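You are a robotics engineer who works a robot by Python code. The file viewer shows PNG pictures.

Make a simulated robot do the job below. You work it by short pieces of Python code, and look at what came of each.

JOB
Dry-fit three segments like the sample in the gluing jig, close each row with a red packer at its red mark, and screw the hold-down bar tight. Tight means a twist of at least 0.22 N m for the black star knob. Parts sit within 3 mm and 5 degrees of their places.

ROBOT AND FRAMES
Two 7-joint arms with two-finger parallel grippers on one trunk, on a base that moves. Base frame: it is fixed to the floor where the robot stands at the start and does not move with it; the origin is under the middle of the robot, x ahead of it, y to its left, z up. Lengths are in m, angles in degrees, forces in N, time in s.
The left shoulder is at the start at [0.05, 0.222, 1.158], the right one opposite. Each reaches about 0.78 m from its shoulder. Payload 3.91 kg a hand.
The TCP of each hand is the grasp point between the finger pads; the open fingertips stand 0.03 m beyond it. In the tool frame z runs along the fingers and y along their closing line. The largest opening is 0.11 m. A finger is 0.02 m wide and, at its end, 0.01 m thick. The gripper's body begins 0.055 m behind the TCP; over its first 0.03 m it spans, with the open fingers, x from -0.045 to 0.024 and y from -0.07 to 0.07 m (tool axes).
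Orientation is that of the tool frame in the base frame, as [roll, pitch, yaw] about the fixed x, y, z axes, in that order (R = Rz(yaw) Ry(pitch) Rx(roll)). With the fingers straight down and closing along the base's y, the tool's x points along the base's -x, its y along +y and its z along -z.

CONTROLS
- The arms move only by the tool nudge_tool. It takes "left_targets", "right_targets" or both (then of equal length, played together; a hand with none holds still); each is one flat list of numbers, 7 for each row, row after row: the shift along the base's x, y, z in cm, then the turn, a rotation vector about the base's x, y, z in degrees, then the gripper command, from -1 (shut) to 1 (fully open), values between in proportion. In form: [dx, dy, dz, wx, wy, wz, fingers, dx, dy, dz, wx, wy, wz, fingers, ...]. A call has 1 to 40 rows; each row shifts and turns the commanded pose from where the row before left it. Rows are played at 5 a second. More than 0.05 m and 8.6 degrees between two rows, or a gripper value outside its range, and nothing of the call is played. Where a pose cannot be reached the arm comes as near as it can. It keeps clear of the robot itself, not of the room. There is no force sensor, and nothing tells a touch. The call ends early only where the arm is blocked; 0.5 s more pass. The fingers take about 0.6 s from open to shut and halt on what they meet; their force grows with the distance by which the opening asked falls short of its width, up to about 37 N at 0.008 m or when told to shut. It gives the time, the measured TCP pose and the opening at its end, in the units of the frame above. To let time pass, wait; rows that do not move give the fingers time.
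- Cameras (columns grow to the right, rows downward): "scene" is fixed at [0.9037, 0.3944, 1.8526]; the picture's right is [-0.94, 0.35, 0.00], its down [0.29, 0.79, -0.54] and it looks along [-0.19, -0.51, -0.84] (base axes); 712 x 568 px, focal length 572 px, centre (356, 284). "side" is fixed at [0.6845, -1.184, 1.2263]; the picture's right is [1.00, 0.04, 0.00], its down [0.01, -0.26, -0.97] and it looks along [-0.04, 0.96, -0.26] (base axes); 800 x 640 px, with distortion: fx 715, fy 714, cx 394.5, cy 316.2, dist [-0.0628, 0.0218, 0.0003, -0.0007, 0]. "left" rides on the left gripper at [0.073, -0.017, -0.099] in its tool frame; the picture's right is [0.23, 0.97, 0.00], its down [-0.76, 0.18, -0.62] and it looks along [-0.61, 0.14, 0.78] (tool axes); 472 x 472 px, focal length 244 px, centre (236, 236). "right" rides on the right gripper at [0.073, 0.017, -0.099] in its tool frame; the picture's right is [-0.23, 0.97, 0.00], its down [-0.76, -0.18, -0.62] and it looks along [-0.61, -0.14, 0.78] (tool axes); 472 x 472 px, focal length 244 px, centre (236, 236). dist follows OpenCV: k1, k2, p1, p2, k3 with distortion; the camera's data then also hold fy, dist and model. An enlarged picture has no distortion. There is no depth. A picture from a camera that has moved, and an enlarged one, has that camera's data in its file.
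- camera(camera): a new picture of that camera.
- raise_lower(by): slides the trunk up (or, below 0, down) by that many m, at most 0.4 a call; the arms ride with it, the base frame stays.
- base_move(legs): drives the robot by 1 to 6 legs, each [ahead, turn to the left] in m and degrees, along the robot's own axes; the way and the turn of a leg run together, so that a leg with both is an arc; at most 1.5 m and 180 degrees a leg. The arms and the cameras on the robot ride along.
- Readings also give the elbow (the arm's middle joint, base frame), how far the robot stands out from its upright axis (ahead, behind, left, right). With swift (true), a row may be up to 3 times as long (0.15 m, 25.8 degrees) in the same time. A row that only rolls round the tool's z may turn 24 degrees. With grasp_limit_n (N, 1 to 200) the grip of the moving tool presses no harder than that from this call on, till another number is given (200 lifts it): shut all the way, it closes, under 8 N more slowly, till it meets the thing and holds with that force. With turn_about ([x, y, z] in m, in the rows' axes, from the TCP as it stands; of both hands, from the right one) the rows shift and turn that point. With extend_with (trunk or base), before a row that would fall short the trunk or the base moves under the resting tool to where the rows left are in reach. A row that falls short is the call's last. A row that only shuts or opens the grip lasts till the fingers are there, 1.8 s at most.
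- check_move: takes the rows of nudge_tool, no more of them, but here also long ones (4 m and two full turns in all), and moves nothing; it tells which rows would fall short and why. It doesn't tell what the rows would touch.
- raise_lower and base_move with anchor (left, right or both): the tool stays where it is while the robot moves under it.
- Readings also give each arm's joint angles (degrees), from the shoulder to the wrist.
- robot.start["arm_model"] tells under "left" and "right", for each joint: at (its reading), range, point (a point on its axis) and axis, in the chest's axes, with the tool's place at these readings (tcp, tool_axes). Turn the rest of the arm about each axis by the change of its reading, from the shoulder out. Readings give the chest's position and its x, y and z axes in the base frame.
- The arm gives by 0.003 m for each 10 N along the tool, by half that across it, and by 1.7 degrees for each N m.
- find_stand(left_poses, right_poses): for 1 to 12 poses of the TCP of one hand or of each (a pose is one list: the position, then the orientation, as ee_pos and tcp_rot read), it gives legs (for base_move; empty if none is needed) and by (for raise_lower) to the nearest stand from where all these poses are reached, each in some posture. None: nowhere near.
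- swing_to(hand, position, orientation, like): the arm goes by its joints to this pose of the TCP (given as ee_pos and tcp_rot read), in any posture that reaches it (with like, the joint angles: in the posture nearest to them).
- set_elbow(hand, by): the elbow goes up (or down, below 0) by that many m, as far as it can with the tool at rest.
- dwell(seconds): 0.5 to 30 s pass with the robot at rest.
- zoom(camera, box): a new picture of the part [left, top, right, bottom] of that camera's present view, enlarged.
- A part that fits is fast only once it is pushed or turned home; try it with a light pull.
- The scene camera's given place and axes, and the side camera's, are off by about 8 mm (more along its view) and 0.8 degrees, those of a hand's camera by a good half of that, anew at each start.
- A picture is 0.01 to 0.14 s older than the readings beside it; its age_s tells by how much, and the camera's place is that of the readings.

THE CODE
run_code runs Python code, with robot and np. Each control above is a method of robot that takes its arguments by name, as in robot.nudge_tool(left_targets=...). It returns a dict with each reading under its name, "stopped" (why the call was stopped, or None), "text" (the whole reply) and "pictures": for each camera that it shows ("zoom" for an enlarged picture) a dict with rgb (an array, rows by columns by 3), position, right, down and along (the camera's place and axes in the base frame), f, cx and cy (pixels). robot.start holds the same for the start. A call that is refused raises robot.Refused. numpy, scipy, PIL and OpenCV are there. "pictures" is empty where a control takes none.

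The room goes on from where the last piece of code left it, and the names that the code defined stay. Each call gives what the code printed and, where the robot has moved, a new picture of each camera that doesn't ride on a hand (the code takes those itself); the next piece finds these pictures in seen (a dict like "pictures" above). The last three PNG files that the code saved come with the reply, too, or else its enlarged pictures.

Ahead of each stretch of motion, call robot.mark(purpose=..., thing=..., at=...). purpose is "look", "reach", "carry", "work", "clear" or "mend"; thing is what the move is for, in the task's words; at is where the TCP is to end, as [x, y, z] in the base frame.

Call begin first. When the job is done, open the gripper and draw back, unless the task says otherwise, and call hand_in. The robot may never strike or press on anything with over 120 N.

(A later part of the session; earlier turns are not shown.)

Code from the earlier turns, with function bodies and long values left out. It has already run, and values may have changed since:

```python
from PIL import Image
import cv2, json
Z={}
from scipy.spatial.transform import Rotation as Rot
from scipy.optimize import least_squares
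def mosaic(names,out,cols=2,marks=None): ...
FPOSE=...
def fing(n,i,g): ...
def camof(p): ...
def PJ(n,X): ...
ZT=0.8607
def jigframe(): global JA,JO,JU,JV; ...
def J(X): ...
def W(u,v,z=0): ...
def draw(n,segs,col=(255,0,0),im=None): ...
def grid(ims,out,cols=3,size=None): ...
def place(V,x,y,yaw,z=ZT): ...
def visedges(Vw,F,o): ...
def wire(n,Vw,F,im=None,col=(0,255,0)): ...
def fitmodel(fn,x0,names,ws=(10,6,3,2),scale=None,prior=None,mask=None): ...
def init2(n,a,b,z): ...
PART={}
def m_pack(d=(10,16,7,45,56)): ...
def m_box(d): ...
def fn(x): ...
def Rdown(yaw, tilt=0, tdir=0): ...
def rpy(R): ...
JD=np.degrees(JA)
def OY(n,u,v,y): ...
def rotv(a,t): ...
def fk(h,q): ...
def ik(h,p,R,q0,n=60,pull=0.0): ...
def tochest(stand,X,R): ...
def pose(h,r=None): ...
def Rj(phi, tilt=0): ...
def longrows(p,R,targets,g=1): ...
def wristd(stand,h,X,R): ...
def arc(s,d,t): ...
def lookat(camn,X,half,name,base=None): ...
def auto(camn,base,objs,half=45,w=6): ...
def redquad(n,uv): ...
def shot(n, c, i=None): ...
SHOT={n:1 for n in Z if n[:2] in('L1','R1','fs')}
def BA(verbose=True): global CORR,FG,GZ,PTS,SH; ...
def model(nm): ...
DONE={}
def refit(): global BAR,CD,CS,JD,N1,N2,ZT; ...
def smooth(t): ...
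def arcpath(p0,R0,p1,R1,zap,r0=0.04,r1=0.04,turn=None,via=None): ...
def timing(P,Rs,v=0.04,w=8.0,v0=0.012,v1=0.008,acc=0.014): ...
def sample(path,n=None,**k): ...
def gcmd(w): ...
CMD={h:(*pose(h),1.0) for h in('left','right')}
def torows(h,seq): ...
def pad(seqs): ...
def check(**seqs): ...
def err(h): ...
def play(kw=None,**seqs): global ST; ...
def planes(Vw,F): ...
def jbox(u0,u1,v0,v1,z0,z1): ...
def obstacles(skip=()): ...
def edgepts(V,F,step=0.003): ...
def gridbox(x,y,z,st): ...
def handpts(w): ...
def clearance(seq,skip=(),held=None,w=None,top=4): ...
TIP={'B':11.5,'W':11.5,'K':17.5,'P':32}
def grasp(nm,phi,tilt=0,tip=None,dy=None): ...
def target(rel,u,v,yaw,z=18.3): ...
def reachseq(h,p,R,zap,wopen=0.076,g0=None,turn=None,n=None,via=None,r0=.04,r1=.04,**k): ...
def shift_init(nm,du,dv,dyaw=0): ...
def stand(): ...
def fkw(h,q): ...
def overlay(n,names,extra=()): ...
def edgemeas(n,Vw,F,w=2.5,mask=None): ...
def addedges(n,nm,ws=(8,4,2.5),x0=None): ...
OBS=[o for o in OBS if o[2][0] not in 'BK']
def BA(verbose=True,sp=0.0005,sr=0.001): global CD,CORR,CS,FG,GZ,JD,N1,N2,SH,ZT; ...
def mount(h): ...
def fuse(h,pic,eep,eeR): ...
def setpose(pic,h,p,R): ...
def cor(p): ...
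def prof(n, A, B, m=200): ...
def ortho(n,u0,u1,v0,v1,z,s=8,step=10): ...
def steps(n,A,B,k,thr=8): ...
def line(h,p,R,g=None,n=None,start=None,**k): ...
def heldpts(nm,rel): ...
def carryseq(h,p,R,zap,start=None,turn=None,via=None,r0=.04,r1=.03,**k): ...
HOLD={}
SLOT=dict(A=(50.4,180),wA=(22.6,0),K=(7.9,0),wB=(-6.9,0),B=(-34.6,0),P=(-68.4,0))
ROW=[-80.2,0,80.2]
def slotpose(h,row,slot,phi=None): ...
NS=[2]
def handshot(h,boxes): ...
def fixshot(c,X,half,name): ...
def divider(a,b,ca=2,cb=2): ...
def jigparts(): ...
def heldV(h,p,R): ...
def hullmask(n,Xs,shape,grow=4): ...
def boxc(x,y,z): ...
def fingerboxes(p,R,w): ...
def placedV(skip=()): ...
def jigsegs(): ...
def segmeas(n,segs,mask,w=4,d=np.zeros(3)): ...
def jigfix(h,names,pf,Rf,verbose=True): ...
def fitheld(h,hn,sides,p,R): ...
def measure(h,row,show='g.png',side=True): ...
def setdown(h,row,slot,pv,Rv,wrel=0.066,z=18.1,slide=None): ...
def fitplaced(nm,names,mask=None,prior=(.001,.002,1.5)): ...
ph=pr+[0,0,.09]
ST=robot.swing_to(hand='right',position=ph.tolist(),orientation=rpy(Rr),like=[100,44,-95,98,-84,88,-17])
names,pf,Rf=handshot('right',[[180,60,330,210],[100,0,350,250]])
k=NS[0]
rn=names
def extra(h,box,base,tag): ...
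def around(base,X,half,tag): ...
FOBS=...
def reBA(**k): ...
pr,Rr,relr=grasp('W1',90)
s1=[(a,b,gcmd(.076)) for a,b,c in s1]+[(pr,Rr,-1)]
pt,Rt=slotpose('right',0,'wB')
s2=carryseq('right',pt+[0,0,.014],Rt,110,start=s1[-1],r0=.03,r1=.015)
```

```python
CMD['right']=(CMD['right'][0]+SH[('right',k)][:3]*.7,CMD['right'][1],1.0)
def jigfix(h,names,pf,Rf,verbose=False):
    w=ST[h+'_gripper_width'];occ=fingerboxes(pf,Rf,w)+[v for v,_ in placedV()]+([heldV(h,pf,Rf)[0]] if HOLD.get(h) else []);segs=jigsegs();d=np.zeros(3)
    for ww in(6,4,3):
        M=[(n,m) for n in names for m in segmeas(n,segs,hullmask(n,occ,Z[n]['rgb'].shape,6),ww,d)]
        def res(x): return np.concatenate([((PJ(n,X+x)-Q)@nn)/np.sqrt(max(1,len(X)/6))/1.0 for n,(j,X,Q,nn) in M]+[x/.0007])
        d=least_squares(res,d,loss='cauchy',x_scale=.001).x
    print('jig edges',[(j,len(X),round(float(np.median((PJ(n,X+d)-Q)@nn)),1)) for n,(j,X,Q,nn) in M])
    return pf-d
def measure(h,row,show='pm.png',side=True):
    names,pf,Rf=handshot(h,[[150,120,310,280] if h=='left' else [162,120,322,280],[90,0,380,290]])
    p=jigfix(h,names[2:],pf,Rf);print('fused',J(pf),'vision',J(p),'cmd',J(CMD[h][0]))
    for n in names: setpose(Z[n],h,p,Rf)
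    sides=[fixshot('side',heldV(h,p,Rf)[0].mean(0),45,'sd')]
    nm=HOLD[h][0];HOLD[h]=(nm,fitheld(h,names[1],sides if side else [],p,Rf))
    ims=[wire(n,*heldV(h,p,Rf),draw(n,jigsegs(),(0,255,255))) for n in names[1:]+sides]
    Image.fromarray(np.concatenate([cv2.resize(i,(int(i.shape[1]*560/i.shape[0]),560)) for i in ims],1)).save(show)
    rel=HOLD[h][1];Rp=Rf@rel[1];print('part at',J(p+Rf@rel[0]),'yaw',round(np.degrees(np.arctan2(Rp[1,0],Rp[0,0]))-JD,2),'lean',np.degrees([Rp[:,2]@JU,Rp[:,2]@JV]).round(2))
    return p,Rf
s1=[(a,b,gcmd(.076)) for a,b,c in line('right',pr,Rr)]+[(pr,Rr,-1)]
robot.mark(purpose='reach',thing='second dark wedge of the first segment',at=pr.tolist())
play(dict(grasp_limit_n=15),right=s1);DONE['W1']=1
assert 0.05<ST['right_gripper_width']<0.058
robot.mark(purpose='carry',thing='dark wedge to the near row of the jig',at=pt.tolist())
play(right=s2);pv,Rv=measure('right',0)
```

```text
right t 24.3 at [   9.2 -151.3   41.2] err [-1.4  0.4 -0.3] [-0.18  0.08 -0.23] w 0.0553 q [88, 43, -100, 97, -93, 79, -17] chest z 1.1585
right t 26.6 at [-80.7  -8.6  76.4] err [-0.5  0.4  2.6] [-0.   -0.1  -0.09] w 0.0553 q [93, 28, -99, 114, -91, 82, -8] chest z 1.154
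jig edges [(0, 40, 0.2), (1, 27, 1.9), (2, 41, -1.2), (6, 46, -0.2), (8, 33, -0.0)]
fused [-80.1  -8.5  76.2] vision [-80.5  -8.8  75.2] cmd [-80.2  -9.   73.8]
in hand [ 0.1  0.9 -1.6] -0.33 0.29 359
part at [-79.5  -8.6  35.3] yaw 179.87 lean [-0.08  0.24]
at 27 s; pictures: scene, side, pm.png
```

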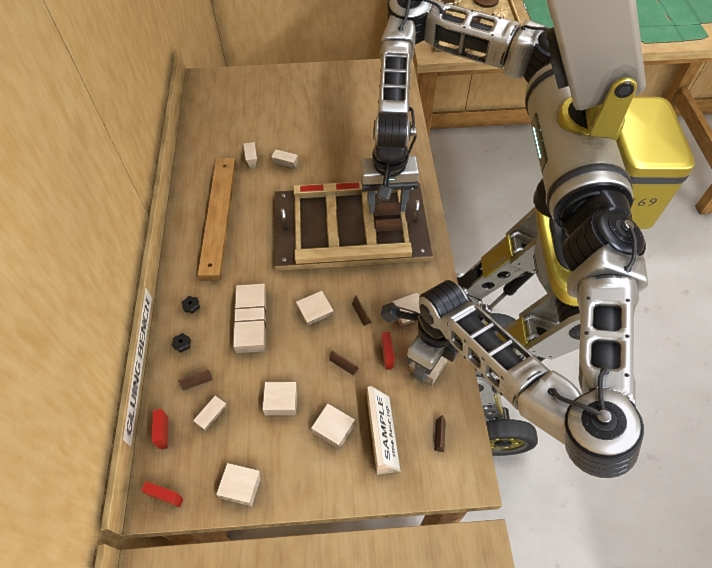

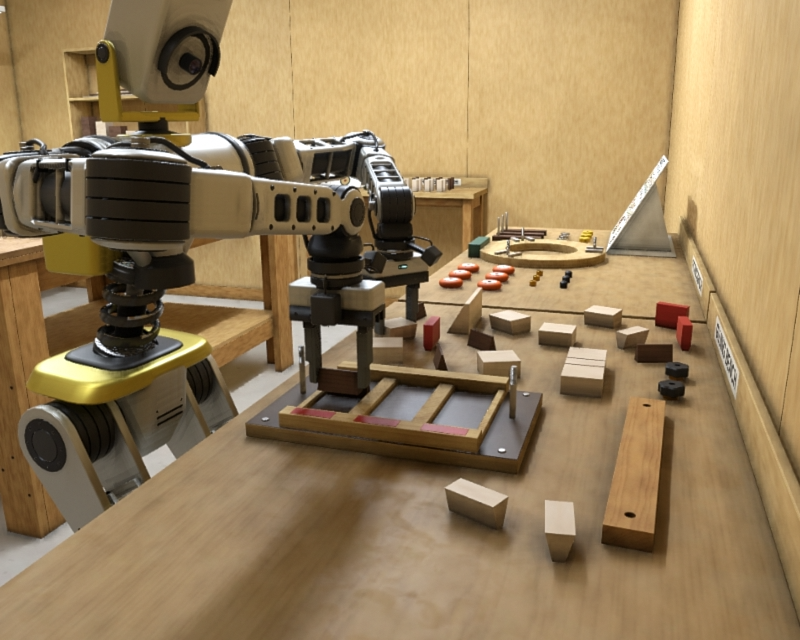

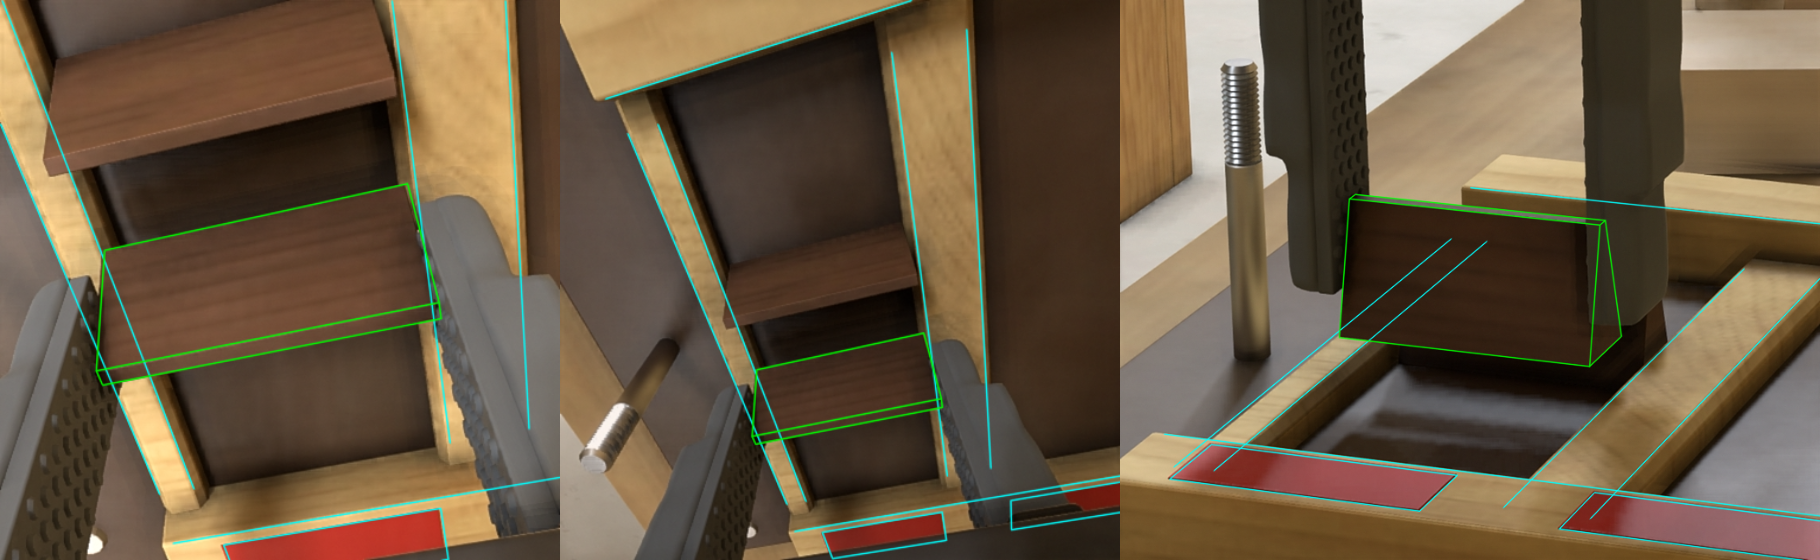

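```python
old=[n for n in Z if n.startswith('Rh%d'%NS[0])];print([(n,Z[n]['pos0']) for n in old])
c=robot.camera(camera='right')['pictures']['right'];print(c['position'],c['along'],Z[old[0]]['along'])
print(cv2.phaseCorrelate(c['rgb'][:150].mean(-1),Z[old[0]]['rgb'][:150].mean(-1).astype(float)))
n=old[2];segs=jigsegs();occ=fingerboxes(pv,Rv,.055)+[v for v,_ in placedV()]+[heldV('right',pv,Rv)[0]]
for j,X,Q,nn in segmeas(n,segs,hullmask(n,occ,Z[n]['rgb'].shape,3),12): print(j,J(segs[j][0]),J(segs[j][1]),len(X),np.median((PJ(n,X)-Q)@nn).round(1),nn.round(2))
print(PJ(n,[PTS['T1'],PTS['s2'],W(-140.3,8,18)]))
Image.fromarray(cv2.resize(Z[n]['rgb'],None,fx=2,fy=2,interpolation=cv2.INTER_CUBIC)).save('p5.png')
```

```text
[('Rh7', array([ 0.6098, -0.2627,  1.0338])), ('Rh7_0', array([ 0.6098, -0.2627,  1.0338])), ('Rh7_1', array([ 0.6098, -0.2627,  1.0338]))]
[ 0.6098 -0.2627  1.0338] [-0.3031 -0.5432 -0.7829] [-0.303  -0.5439 -0.7825]
((0.006891560713825129, -0.015220351257511311), 0.9852986589563926)
0 [-111.2  -70.    26. ] [-111.2   70.    26. ] 43 0.3 [ 0.93 -0.37]
1 [-49.2 -70.   26. ] [-49.2  70.   26. ] 31 9.3 [ 0.99 -0.13]
2 [-31.1 -70.   26. ] [-31.1  70.   26. ] 44 -4.3 [ 1.   -0.06]
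6 [-120.   -70.    25.7] [-120.    70.    25.7] 47 -0.3 [ 0.92 -0.39]
8 [-118.    77.2   35.8] [118.   77.2  35.8] 33 0.0 [0.31 0.95]
9 [-118.   -77.2   35.8] [118.  -77.2  35.8] 30 -4.5 [0.17 0.99]
[[ 31.6623 389.476 ]
 [158.7403 447.4053]
 [ 92.707  293.1497]]
at 27 s; pictures: p5.png
```

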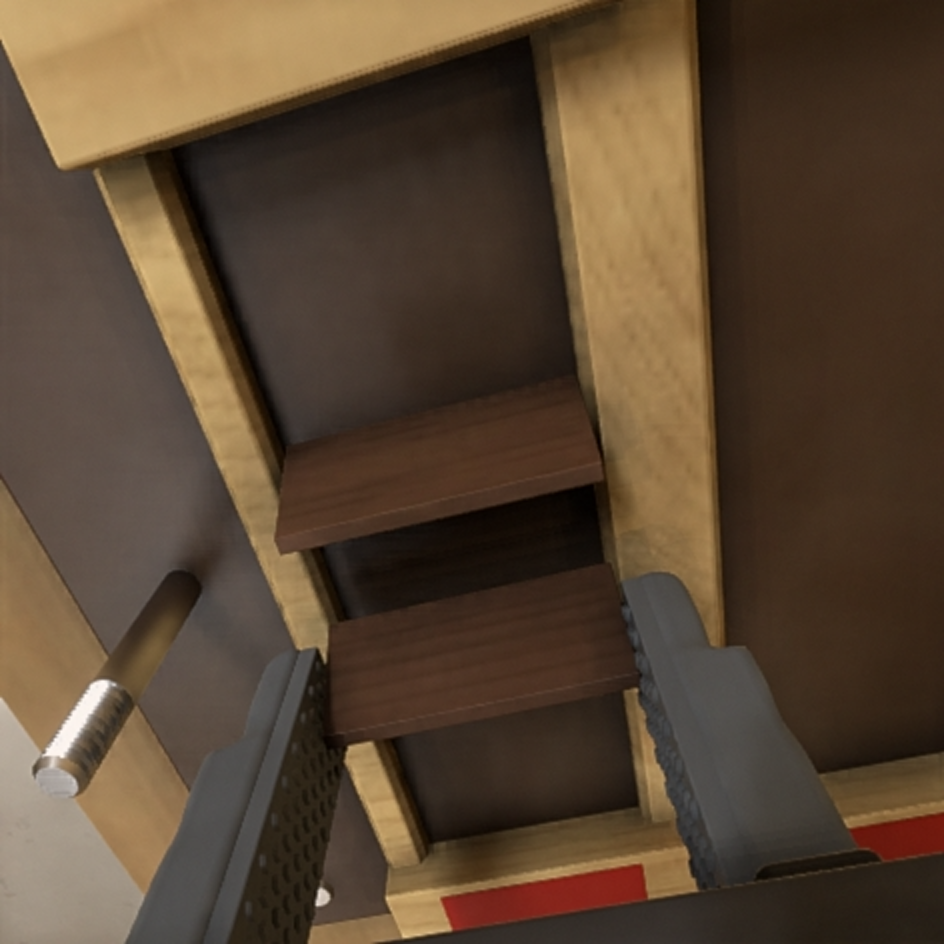

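```python
def jigsegs(o=None):
    S=[];uc=J(o)[0] if o is not None else None;zc=J(o)[2] if o is not None else None
    for a,b in[(-120.2,-109.2),(-51.2,-29.1),(29.1,51.2),(109.2,120.2)]:
        for e,s in((a,-1),(b,1)):
            c=2 if abs(e)<115 else .5
            if uc is None: S+=[((e-s*c,-70,26),(e-s*c,70,26))];continue
            if s*(e-uc)>3:   # face turned away: its outline is sharp
                up=s*(e-uc)>(zc-25);uu,zz=(e-s*c,26) if up else(e,26-c);S+=[((uu,-70,zz),(uu,70,zz))]
            elif abs(e)>105 and abs(e)<115: S+=[((e-s*c,-70,26),(e-s*c,70,26))]
    S+=[((-118,77.2,35.8),(118,77.2,35.8))]
    for u in ROW:
        q=[(u+26,-98.3,36.3),(u-26,-98.3,36.3),(u-26,-80.3,36.3),(u+26,-80.3,36.3)];S+=[(q[i],q[(i+1)%4]) for i in range(4)]
    return [(W(*a),W(*b)) for a,b in S]
def jigfix(h,names,pf,Rf,verbose=False):
    w=ST[h+'_gripper_width'];occ=fingerboxes(pf,Rf,w)+[v for v,_ in placedV()]+([heldV(h,pf,Rf)[0]] if HOLD.get(h) else []);segs=jigsegs(cor(names[0])['position']);d=np.zeros(3)
    for ww in(6,4,3):
        M=[(n,m) for n in names for m in segmeas(n,segs,hullmask(n,occ,Z[n]['rgb'].shape,5),ww,d)]
        def res(x): return np.concatenate([((PJ(n,X+x)-Q)@nn)/np.sqrt(max(1,len(X)/6))/1.0 for n,(j,X,Q,nn) in M]+[x/.0007])
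        d=least_squares(res,d,loss='cauchy',x_scale=.001).x
    print('jig edges',[(j,len(X),round(float(np.median((PJ(n,X+d)-Q)@nn)),1)) for n,(j,X,Q,nn) in M])
    return pf-d
pv,Rv=measure('right',0)
NAME={'B':'end block','W':'dark wedge','K':'key piece','P':'red packer'};RN=['near','middle','far']
def put(h,row,slot,**k):
    nm=HOLD[h][0];s=setdown(h,row,slot,pv,Rv,**k)
    robot.mark(purpose='carry',thing='%s into the %s row of the jig'%(NAME[nm[0]],RN[row]),at=s[-1][0].tolist());play(**{h:s});HOLD[h]=None
def plan_fetch(h,nm,phi,row,slot,tilt=0,zap1=105,zap2=115,hover=14,turn1=None,turn2=None,phi2=None,dv=0,wopen=.076,tip=None,via1=None,via2=None):
    p,R,rel=grasp(nm,phi,tilt,tip);s1=reachseq(h,p,R,zap1,wopen,turn=turn1,via=via1,r0=.03,r1=.03)+[(p,R,-1)]
    old=HOLD.get(h);HOLD[h]=(nm,rel);pt,Rt=slotpose(h,row,slot,phi2);HOLD[h]=old
    s2=carryseq(h,pt+[0,0,hover/1000]+JV*dv/1000,Rt,zap2,start=s1[-1],turn=turn2,via=via2,r0=.03,r1=.018)
    print(nm,len(s1),len(s2),check(**{h:s1+s2}));c1=clearance(s1[:-1],top=3);c2=clearance(s2,skip=[nm],held=heldpts(nm,rel),w=.056,top=3);print(' ',c1,'\n ',c2)
    return dict(h=h,nm=nm,rel=rel,s1=s1,s2=s2,row=row,pt=pt,ok=min(c1[0][2],c2[0][2]))
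def grip(P):
    h=P['h'];nm=P['nm'];robot.mark(purpose='reach',thing='%s for the %s row'%(NAME[nm[0]],RN[P['row']]),at=P['s1'][-1][0].tolist())
    play(**{h:P['s1']});DONE[nm]=1;HOLD[h]=(nm,P['rel']);assert 0.052<ST[h+'_gripper_width']<0.058
def carry(P):
    global pv,Rv
    h=P['h'];robot.mark(purpose='carry',thing='%s to the %s row of the jig'%(NAME[P['nm'][0]],RN[P['row']]),at=P['pt'].tolist())
    play(**{h:P['s2']});PART.pop(P['nm']);pv,Rv=measure(h,P['row'])
put('right',0,'wB',z=18.3)
SLOT['K']=(6.1,0)
P=plan_fetch('right','K2',67,0,'K',hover=22,zap2=122)
```

```text
jig edges [(0, 46, -0.3), (1, 40, 0.5), (2, 44, -0.1), (6, 33, -0.0)]
fused [-80.1  -8.5  76.2] vision [-80.5  -8.8  75.5] cmd [-80.2  -9.   73.8]
in hand [-0.1  0.1  0.3] 0.04 0.25 359
part at [-79.5  -8.7  35.3] yaw 179.87 lean [-0.08  0.2 ]
right t 28.0 at [-80.9  -9.3  57.8] err [ 0.3 -0.1 -0.7] [-0.19 -0.    0.01] w 0.0666 q [91, 28, -100, 114, -93, 80, -8] chest z 1.1539
K2 13 12 every row is in reach
  [('hand', 'W1', np.float64(4.0), '1/12'), ('hand', 'T1', np.float64(5.9), '1/12'), ('hand', 'K2', np.float64(10.0), '11/12')] 
  [('load', 'W2', np.float64(6.3), '12/12'), ('load', 'W1', np.float64(6.3), '12/12'), ('hand', 'T1', np.float64(11.8), '12/12')]
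at 28 s; pictures: scene, side, pm.png
```

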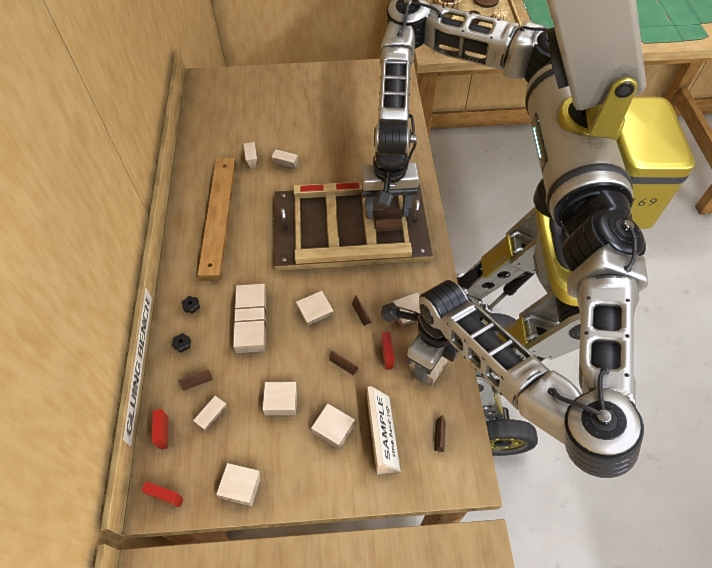

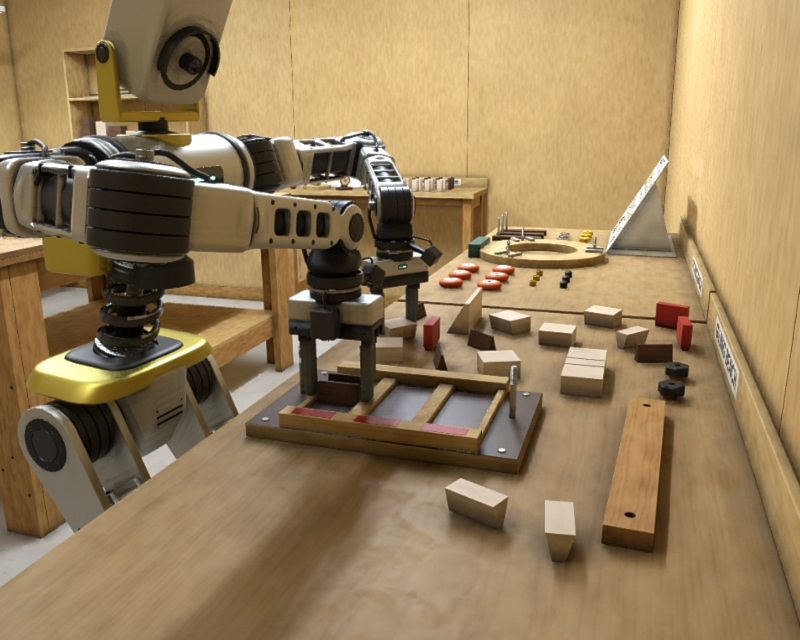

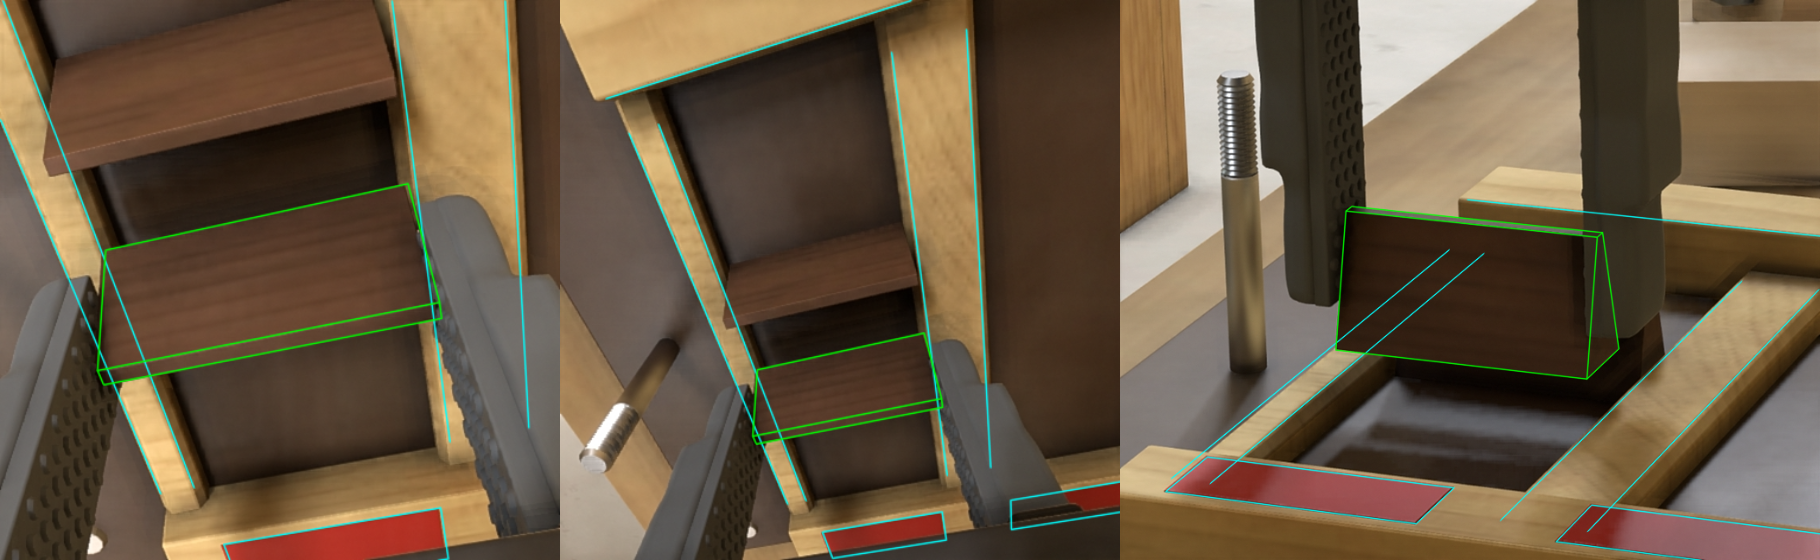

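```python
grip(P)
n=fixshot('scene',W(-80,8,30),30,'sc');fitplaced('W1',[n]);fitplaced('W2',[n]);Image.fromarray(overlay(n,['W1','W2'])).save('p2.png')
carry(P)
```

```text
right t 32.1 at [ 140.9 -200.4   46.3] err [-0.4  1.8 -1.2] [0.02 0.32 0.13] w 0.0554 q [86, 24, -96, 48, -87, 82, -48] chest z 1.154
W1 u,v [-80.1  -8.5] yaw 0.1 0.25 172
W2 u,v [-80.   21.2] yaw -0.2 0.5 177
right t 34.9 at [-78.6   7.5  86.6] err [ 1.6  1.4 -1.2] [-0.2   0.1   0.11] w 0.0554 q [94, 24, -98, 113, -89, 83, -7] chest z 1.1545
jig edges [(0, 44, -0.2), (1, 34, 0.3), (2, 35, 0.0), (6, 60, 0.0)]
fused [-79.1   7.4  86.9] vision [-79.5   7.5  87. ] cmd [-80.2   6.1  87.8]
in hand [-1.3  0.4 -1.9] 0.23 0.49 381
part at [-79.1   6.1  41.4] yaw 180.15 lean [ 0.07 -0.08]
at 35 s; pictures: scene, side, p2.png, pm.png
```

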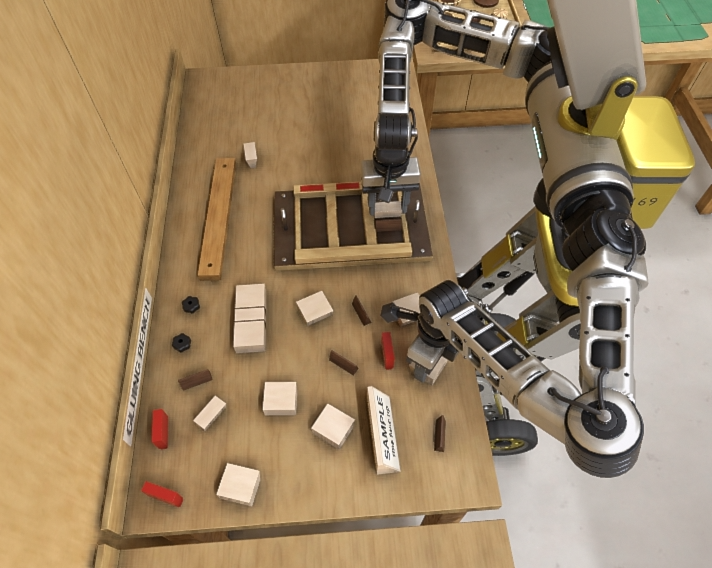

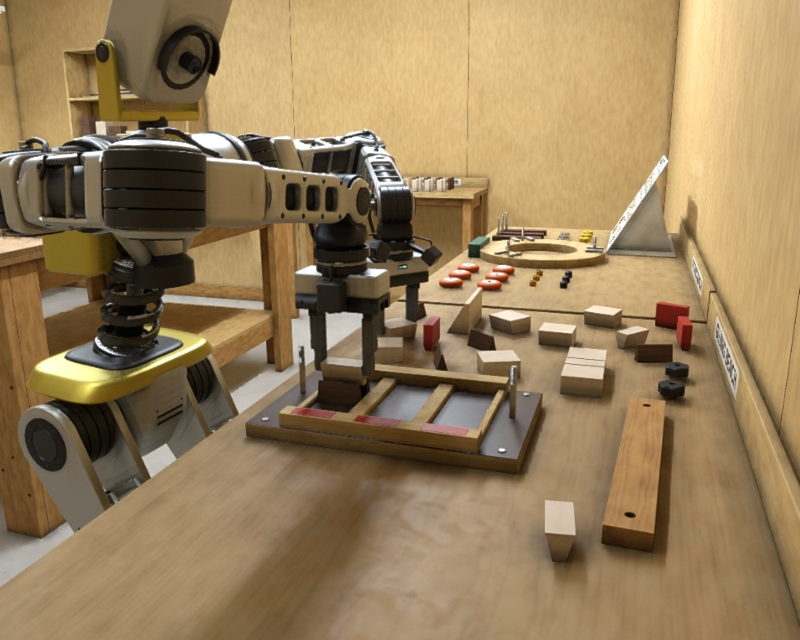

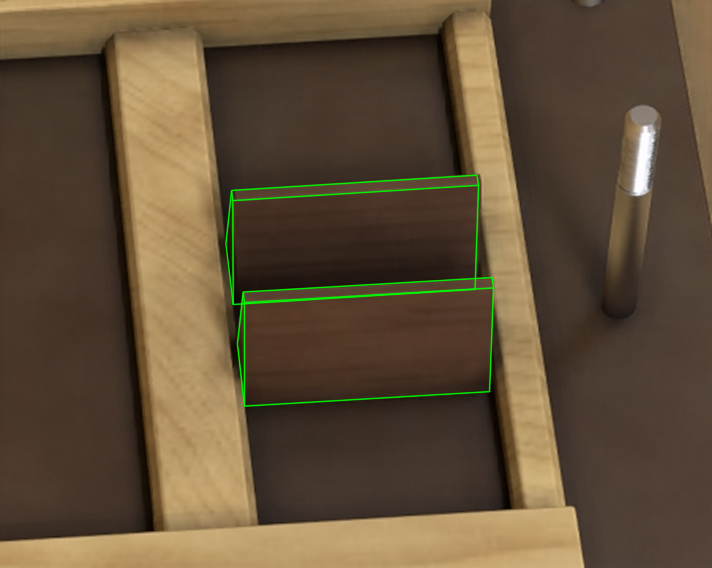

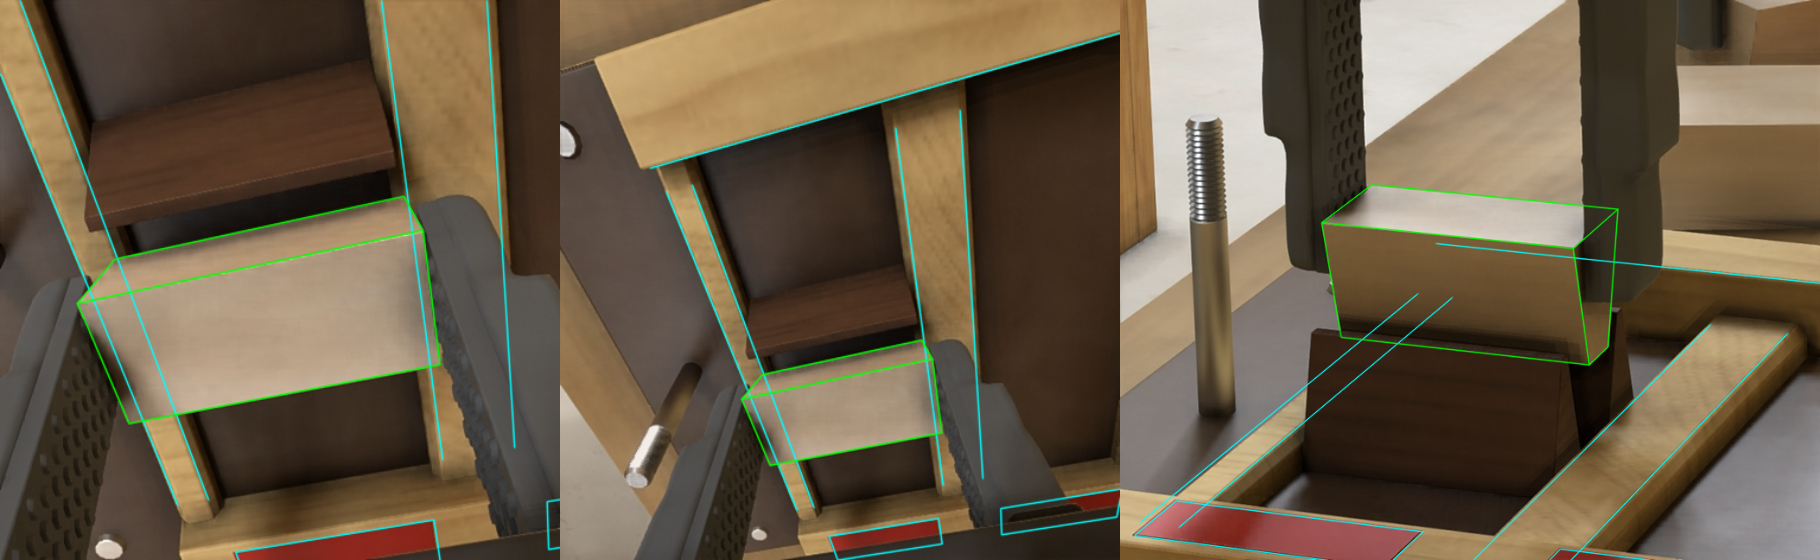

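```python
SLOT['K']=(6.2,0)
put('right',0,'K',z=18.3)
sr=reachseq('right',W(-40,-270,140),Rj(30),125,wopen=.076,r0=.035,r1=.0)
SLOT['A']=(50.0,180)
pt,Rt=slotpose('left',0,'A')
sl=carryseq('left',pt+[0,0,.024]-JV*.002,Rt,115,r0=.03,r1=.018)
sl=[CMD['left']]*2+sl
print(len(sr),len(sl),check(left=sl,right=sr));print(clearance(sr));print(clearance(sl,skip=['B3'],held=heldpts('B3',HOLD['left'][1]),w=.056))
print([int(1000*np.linalg.norm(a[0]-b[0])) for a,b in zip(*pad(dict(l=sl,r=sr)).values())])
```

```text
right t 36.2 at [-80.9   7.5  63.9] err [-0.3 -0.1  0.1] [0.03 0.1  0.11] w 0.0666 q [92, 24, -100, 112, -92, 81, -7] chest z 1.1545
11 14 every row is in reach
[('hand', 'W2', np.float64(6.0), '1/11'), ('hand', 'K2', np.float64(6.0), '1/11'), ('hand', 'W1', np.float64(6.1), '1/11'), ('hand', 'T1', np.float64(6.4), '1/11')]
[('load', 'W2', np.float64(5.5), '14/14'), ('load', 'f+', np.float64(6.3), '14/14'), ('load', 'K2', np.float64(6.8), '14/14'), ('load', 'd0', np.float64(16.3), '14/14')]
[342, 355, 388, 420, 424, 422, 419, 415, 403, 384, 360, 333, 325, 327]
at 36 s; pictures: scene, side
```

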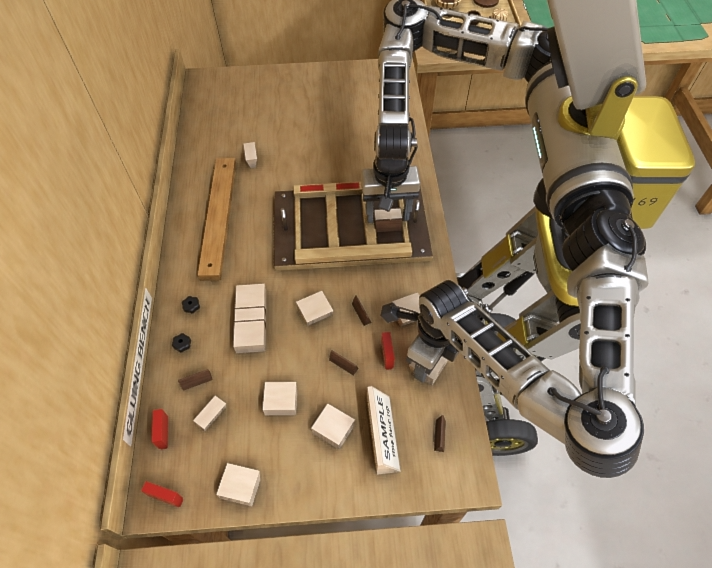

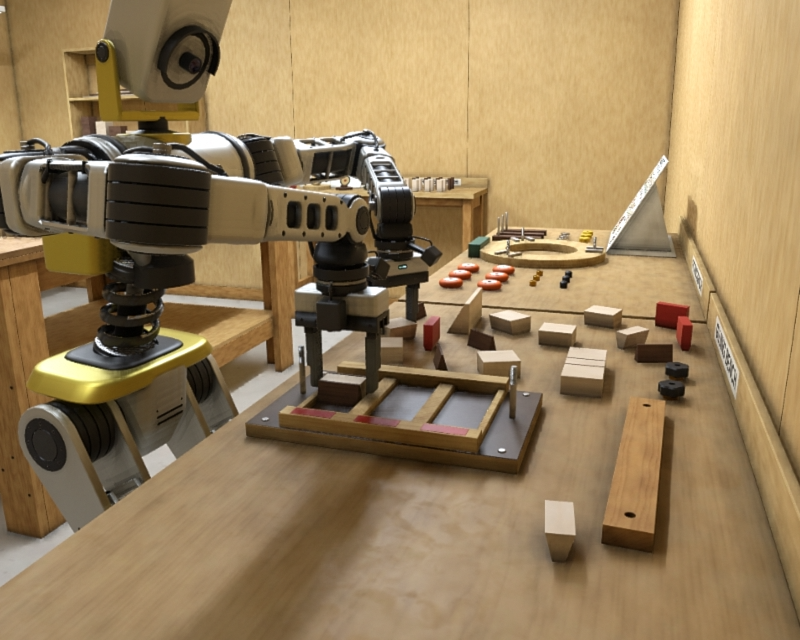

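```python
robot.mark(purpose='carry',thing='end block to the near row of the jig',at=pt.tolist())
play(left=sl,right=sr);PART.pop('B3');pv,Rv=measure('left',0)
n=fixshot('side',W(-80,8,30),45,'sd2');Image.fromarray(overlay(n,['W1','W2','K2'])).save('p2.png')
```

```text
left t 39.5 at [-81.4  49.1  85.1] err [-1.2 -0.9  1.3] [-0.2  -0.    0.11] w 0.0553 q [102, 14, -106, 108, -82, 74, 6] chest z 1.156
right t 39.5 at [ -42.8 -271.9  140. ] err [-2.8 -1.9  0. ] [ 0.14 -0.04  0.31] w 0.0753 q [100, 66, -96, 106, -85, 92, 5] chest z 1.156
jig edges [(0, 41, -0.2), (1, 16, 0.3), (2, 43, 0.1), (6, 11, 0.0)]
fused [-80.6  49.2  85.5] vision [-80.2  49.2  86.1] cmd [-80.2  50.   83.8]
in hand [-0.7 -0.   2.3] 0.06 0.46 452
part at [-80.2  47.8  42.3] yaw 180.01 lean [-0.02  0.24]
at 39 s; pictures: scene, side, pm.png, p2.png
```

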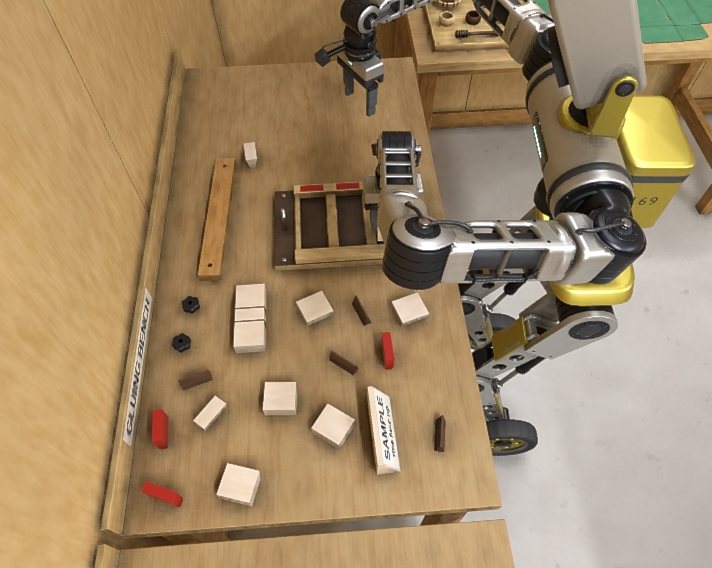

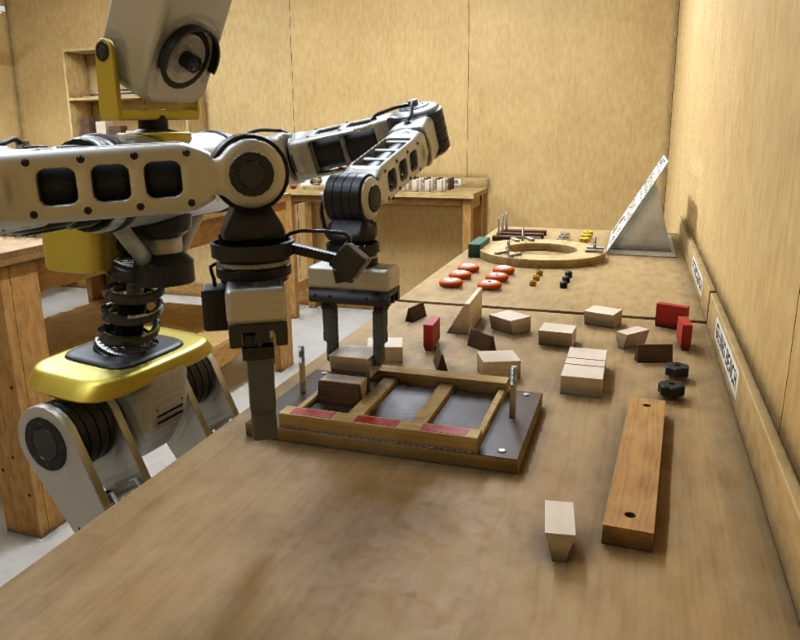

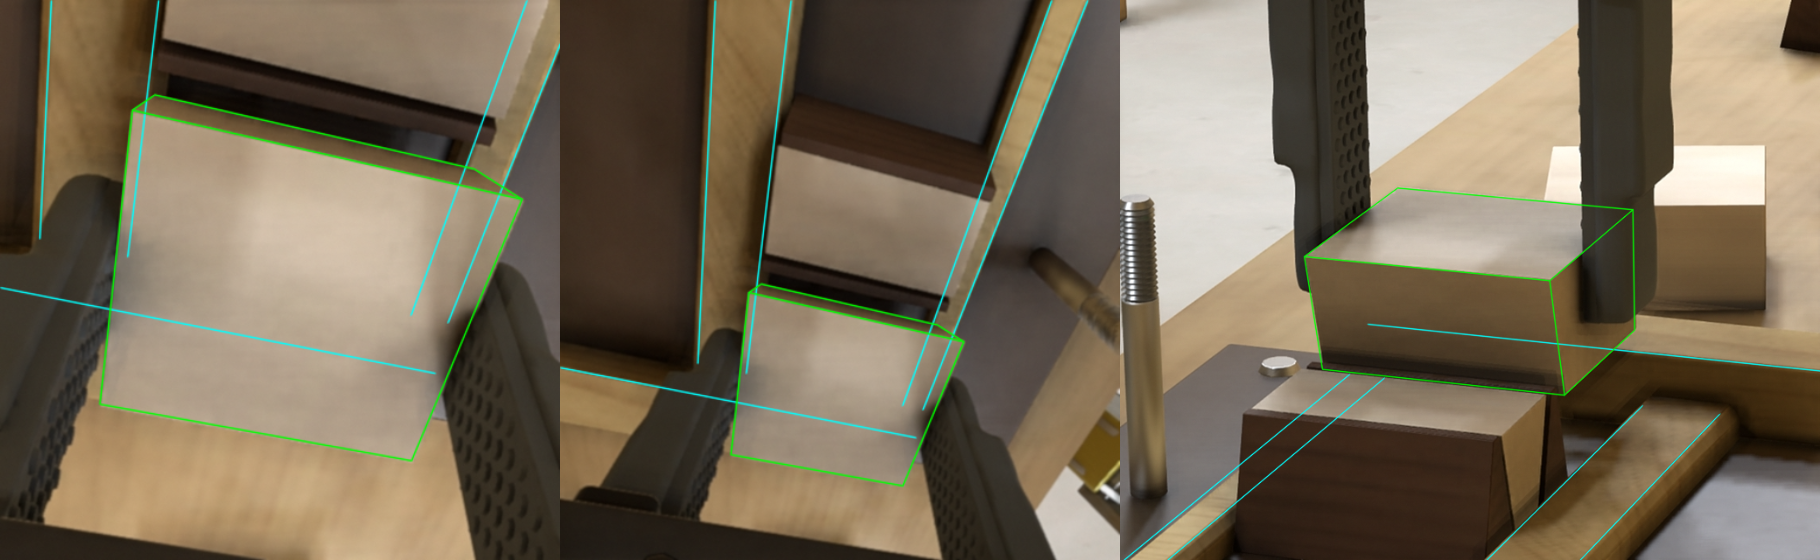

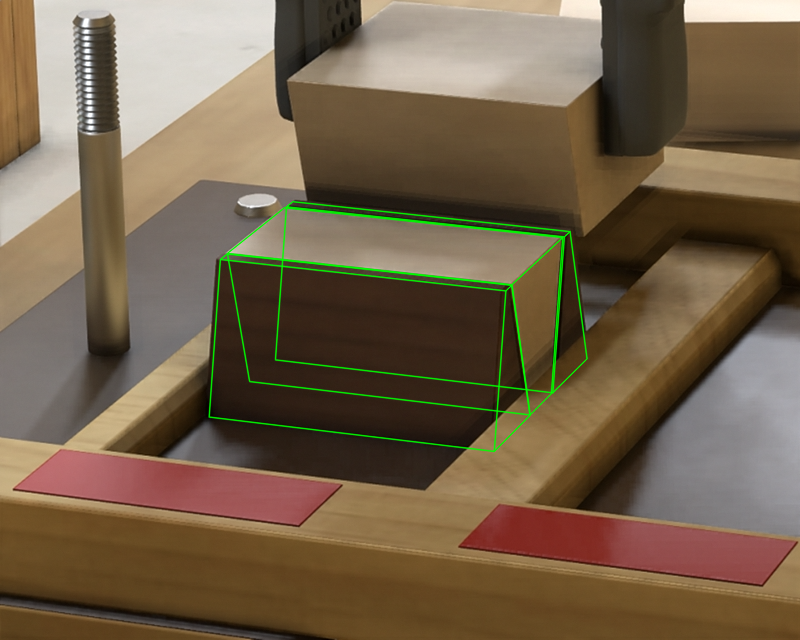

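```python
SLOT['A']=(50.3,180)
put('left',0,'A',z=18.3)
SLOT['B']=(-37.4,0)
P=plan_fetch('left','B2',-72,0,'B',hover=22,zap1=100,zap2=118)
if P['ok']>3:
    grip(P)
    n=fixshot('scene',W(-80,15,30),34,'sc');Image.fromarray(Z[n]['rgb']).save('p2.png')
    carry(P)
```

```text
left t 40.8 at [-81.6  51.5  62.5] err [-1.3 -0.   0.4] [-0.16  0.1   0.11] w 0.0664 q [100, 14, -109, 107, -86, 72, 6] chest z 1.156
B2 10 12 every row is in reach
  [('hand', 'B3', np.float64(4.8), '1/9'), ('hand', 'B2', np.float64(10.0), '8/9'), ('hand', 'f+', np.float64(13.2), '1/9')] 
  [('load', 'W1', np.float64(7.0), '12/12'), ('load', 'K2', np.float64(7.7), '12/12'), ('hand', 'T1', np.float64(12.8), '8/12')]
left t 44.7 at [-101.5  226.8   40.6] err [-0.7  0.2 -0.9] [-0.1  -0.03  0.29] w 0.0553 q [102, 50, -118, 130, -97, 70, 13] chest z 1.1542
left t 47.5 at [-79.8 -39.7  82.1] err [ 0.4 -0.3  0.3] [-0.    0.2   0.21] w 0.0555 q [101, -3, -105, 90, -78, 74, 5] chest z 1.151
jig edges [(0, 12, -1.0), (1, 4, -0.5), (2, 19, -0.5), (7, 24, 0.2), (8, 7, 0.7), (9, 24, 0.5), (10, 7, -0.3), (11, 11, 0.2), (12, 7, 0.0), (13, 13, 0.2)]
fused [-79.  -40.1  82.3] vision [-79.7 -40.1  82.3] cmd [-80.2 -39.4  81.8]
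in hand [ 0.7  0.1 -1.9] -0.05 0.27 470
part at [-80.  -38.7  42.8] yaw 0.16 lean [ 0.19 -0.17]
at 48 s; pictures: scene, side, p2.png, pm.png
```

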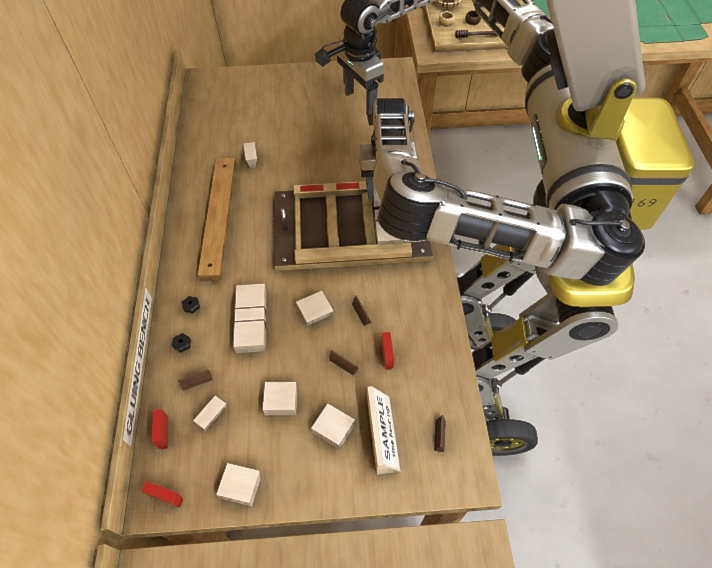

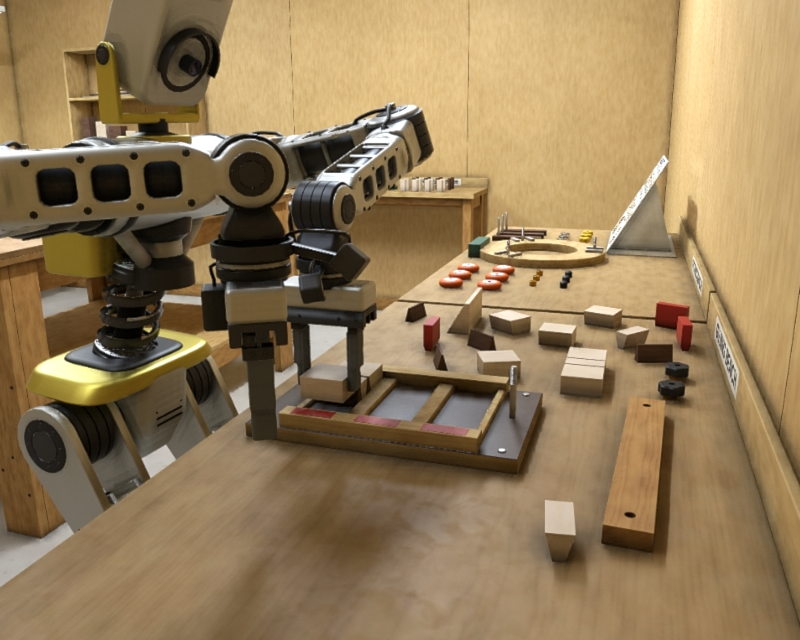

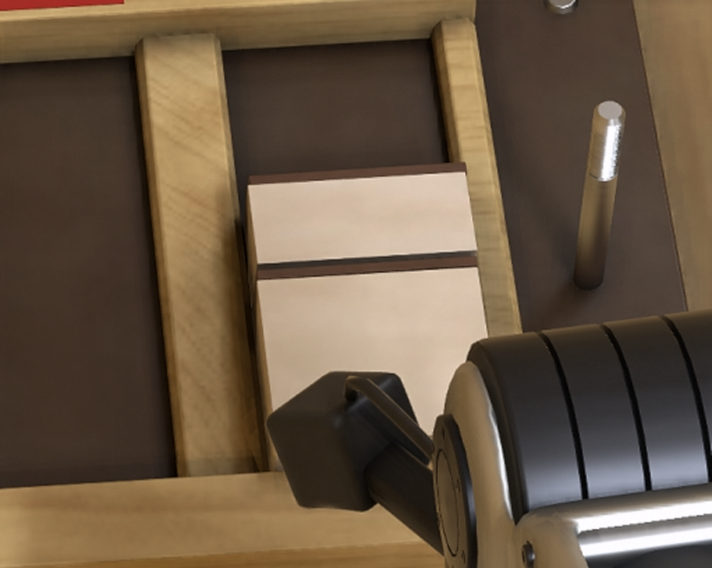

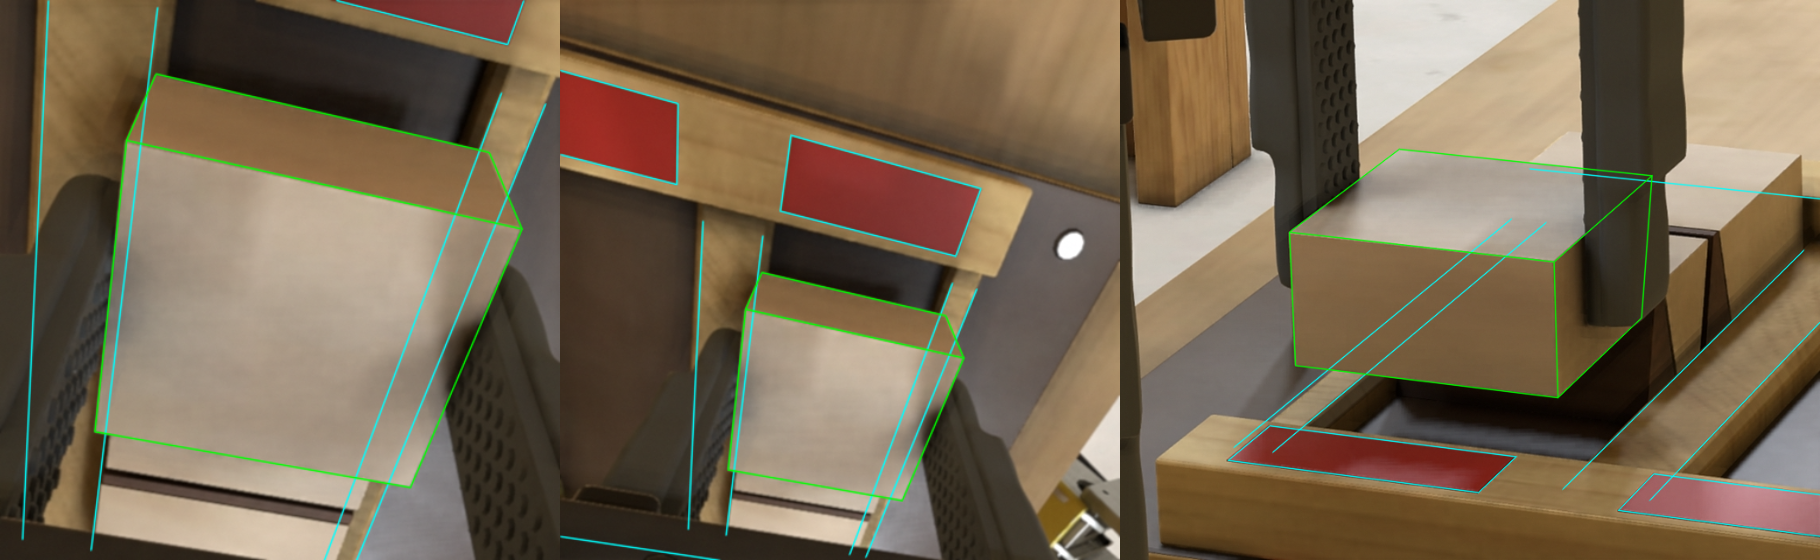

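```python
TIP.update(B=12.5,W=12.5,K=18.8,P=33)
def setdown(h,row,slot,pv,Rv,wrel=0.066,z=18.3,slide=None,release=True):
    nm,rel=HOLD[h];Rc=CMD[h][1]
    CMD[h]=(pv,Rot.from_matrix([Rv,Rc]).mean().as_matrix(),CMD[h][2])
    pt,Rt=slotpose(h,row,slot,np.degrees(np.arctan2(Rv[1,0],Rv[0,0]))-JD);pt=pt+[0,0,(z-18.3)/1000]
    d=pt-pv;pm=pt.copy();pm[2]=pv[2]+0.4*d[2]
    seq=[(pm,Rt,-1)]+line(h,pt,Rt,start=(pm,Rt,-1),v0=.008,v1=.005)
    if slide:
        for k in range(2): pt=pt+JV*slide/2000;seq+=[(pt,Rt,-1)]
    if release: seq+=[(pt,Rt,-1),(pt,Rt,gcmd(wrel))]
    c=W(ROW[row],SLOT[slot][0]+(slide or 0),18);PART[nm]=[c[0],c[1],JD+SLOT[slot][1],c[2]]
    return seq
put('left',0,'B',slide=4.4)
for nm,v in dict(B3=51,W2=23.5,K2=9,W1=-5.5).items():
    c=W(ROW[0],v,18);PART[nm][:2]=c[:2]
SLOT['wA']=(22.0,0)
P=plan_fetch('left','W6',-12,1,'wA',hover=14,zap1=115,zap2=125)
```

```text
left t 49.2 at [-81.3 -33.8  58.4] err [-1.2  0.5  0.6] [-0.15  0.1   0.21] w 0.0663 q [98, -2, -108, 91, -81, 71, 6] chest z 1.1567
W6 19 17 every row is in reach
  [('hand', 'B2', np.float64(4.9), '1/18'), ('hand', 'T1', np.float64(7.9), '3/18'), ('hand', 'W6', np.float64(10.0), '17/18')] 
  [('load', 'd1', np.float64(6.3), '17/17'), ('load', 'd2', np.float64(6.3), '17/17'), ('hand', 'W2', np.float64(14.2), '16/17')]
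at 49 s; pictures: scene, side
```

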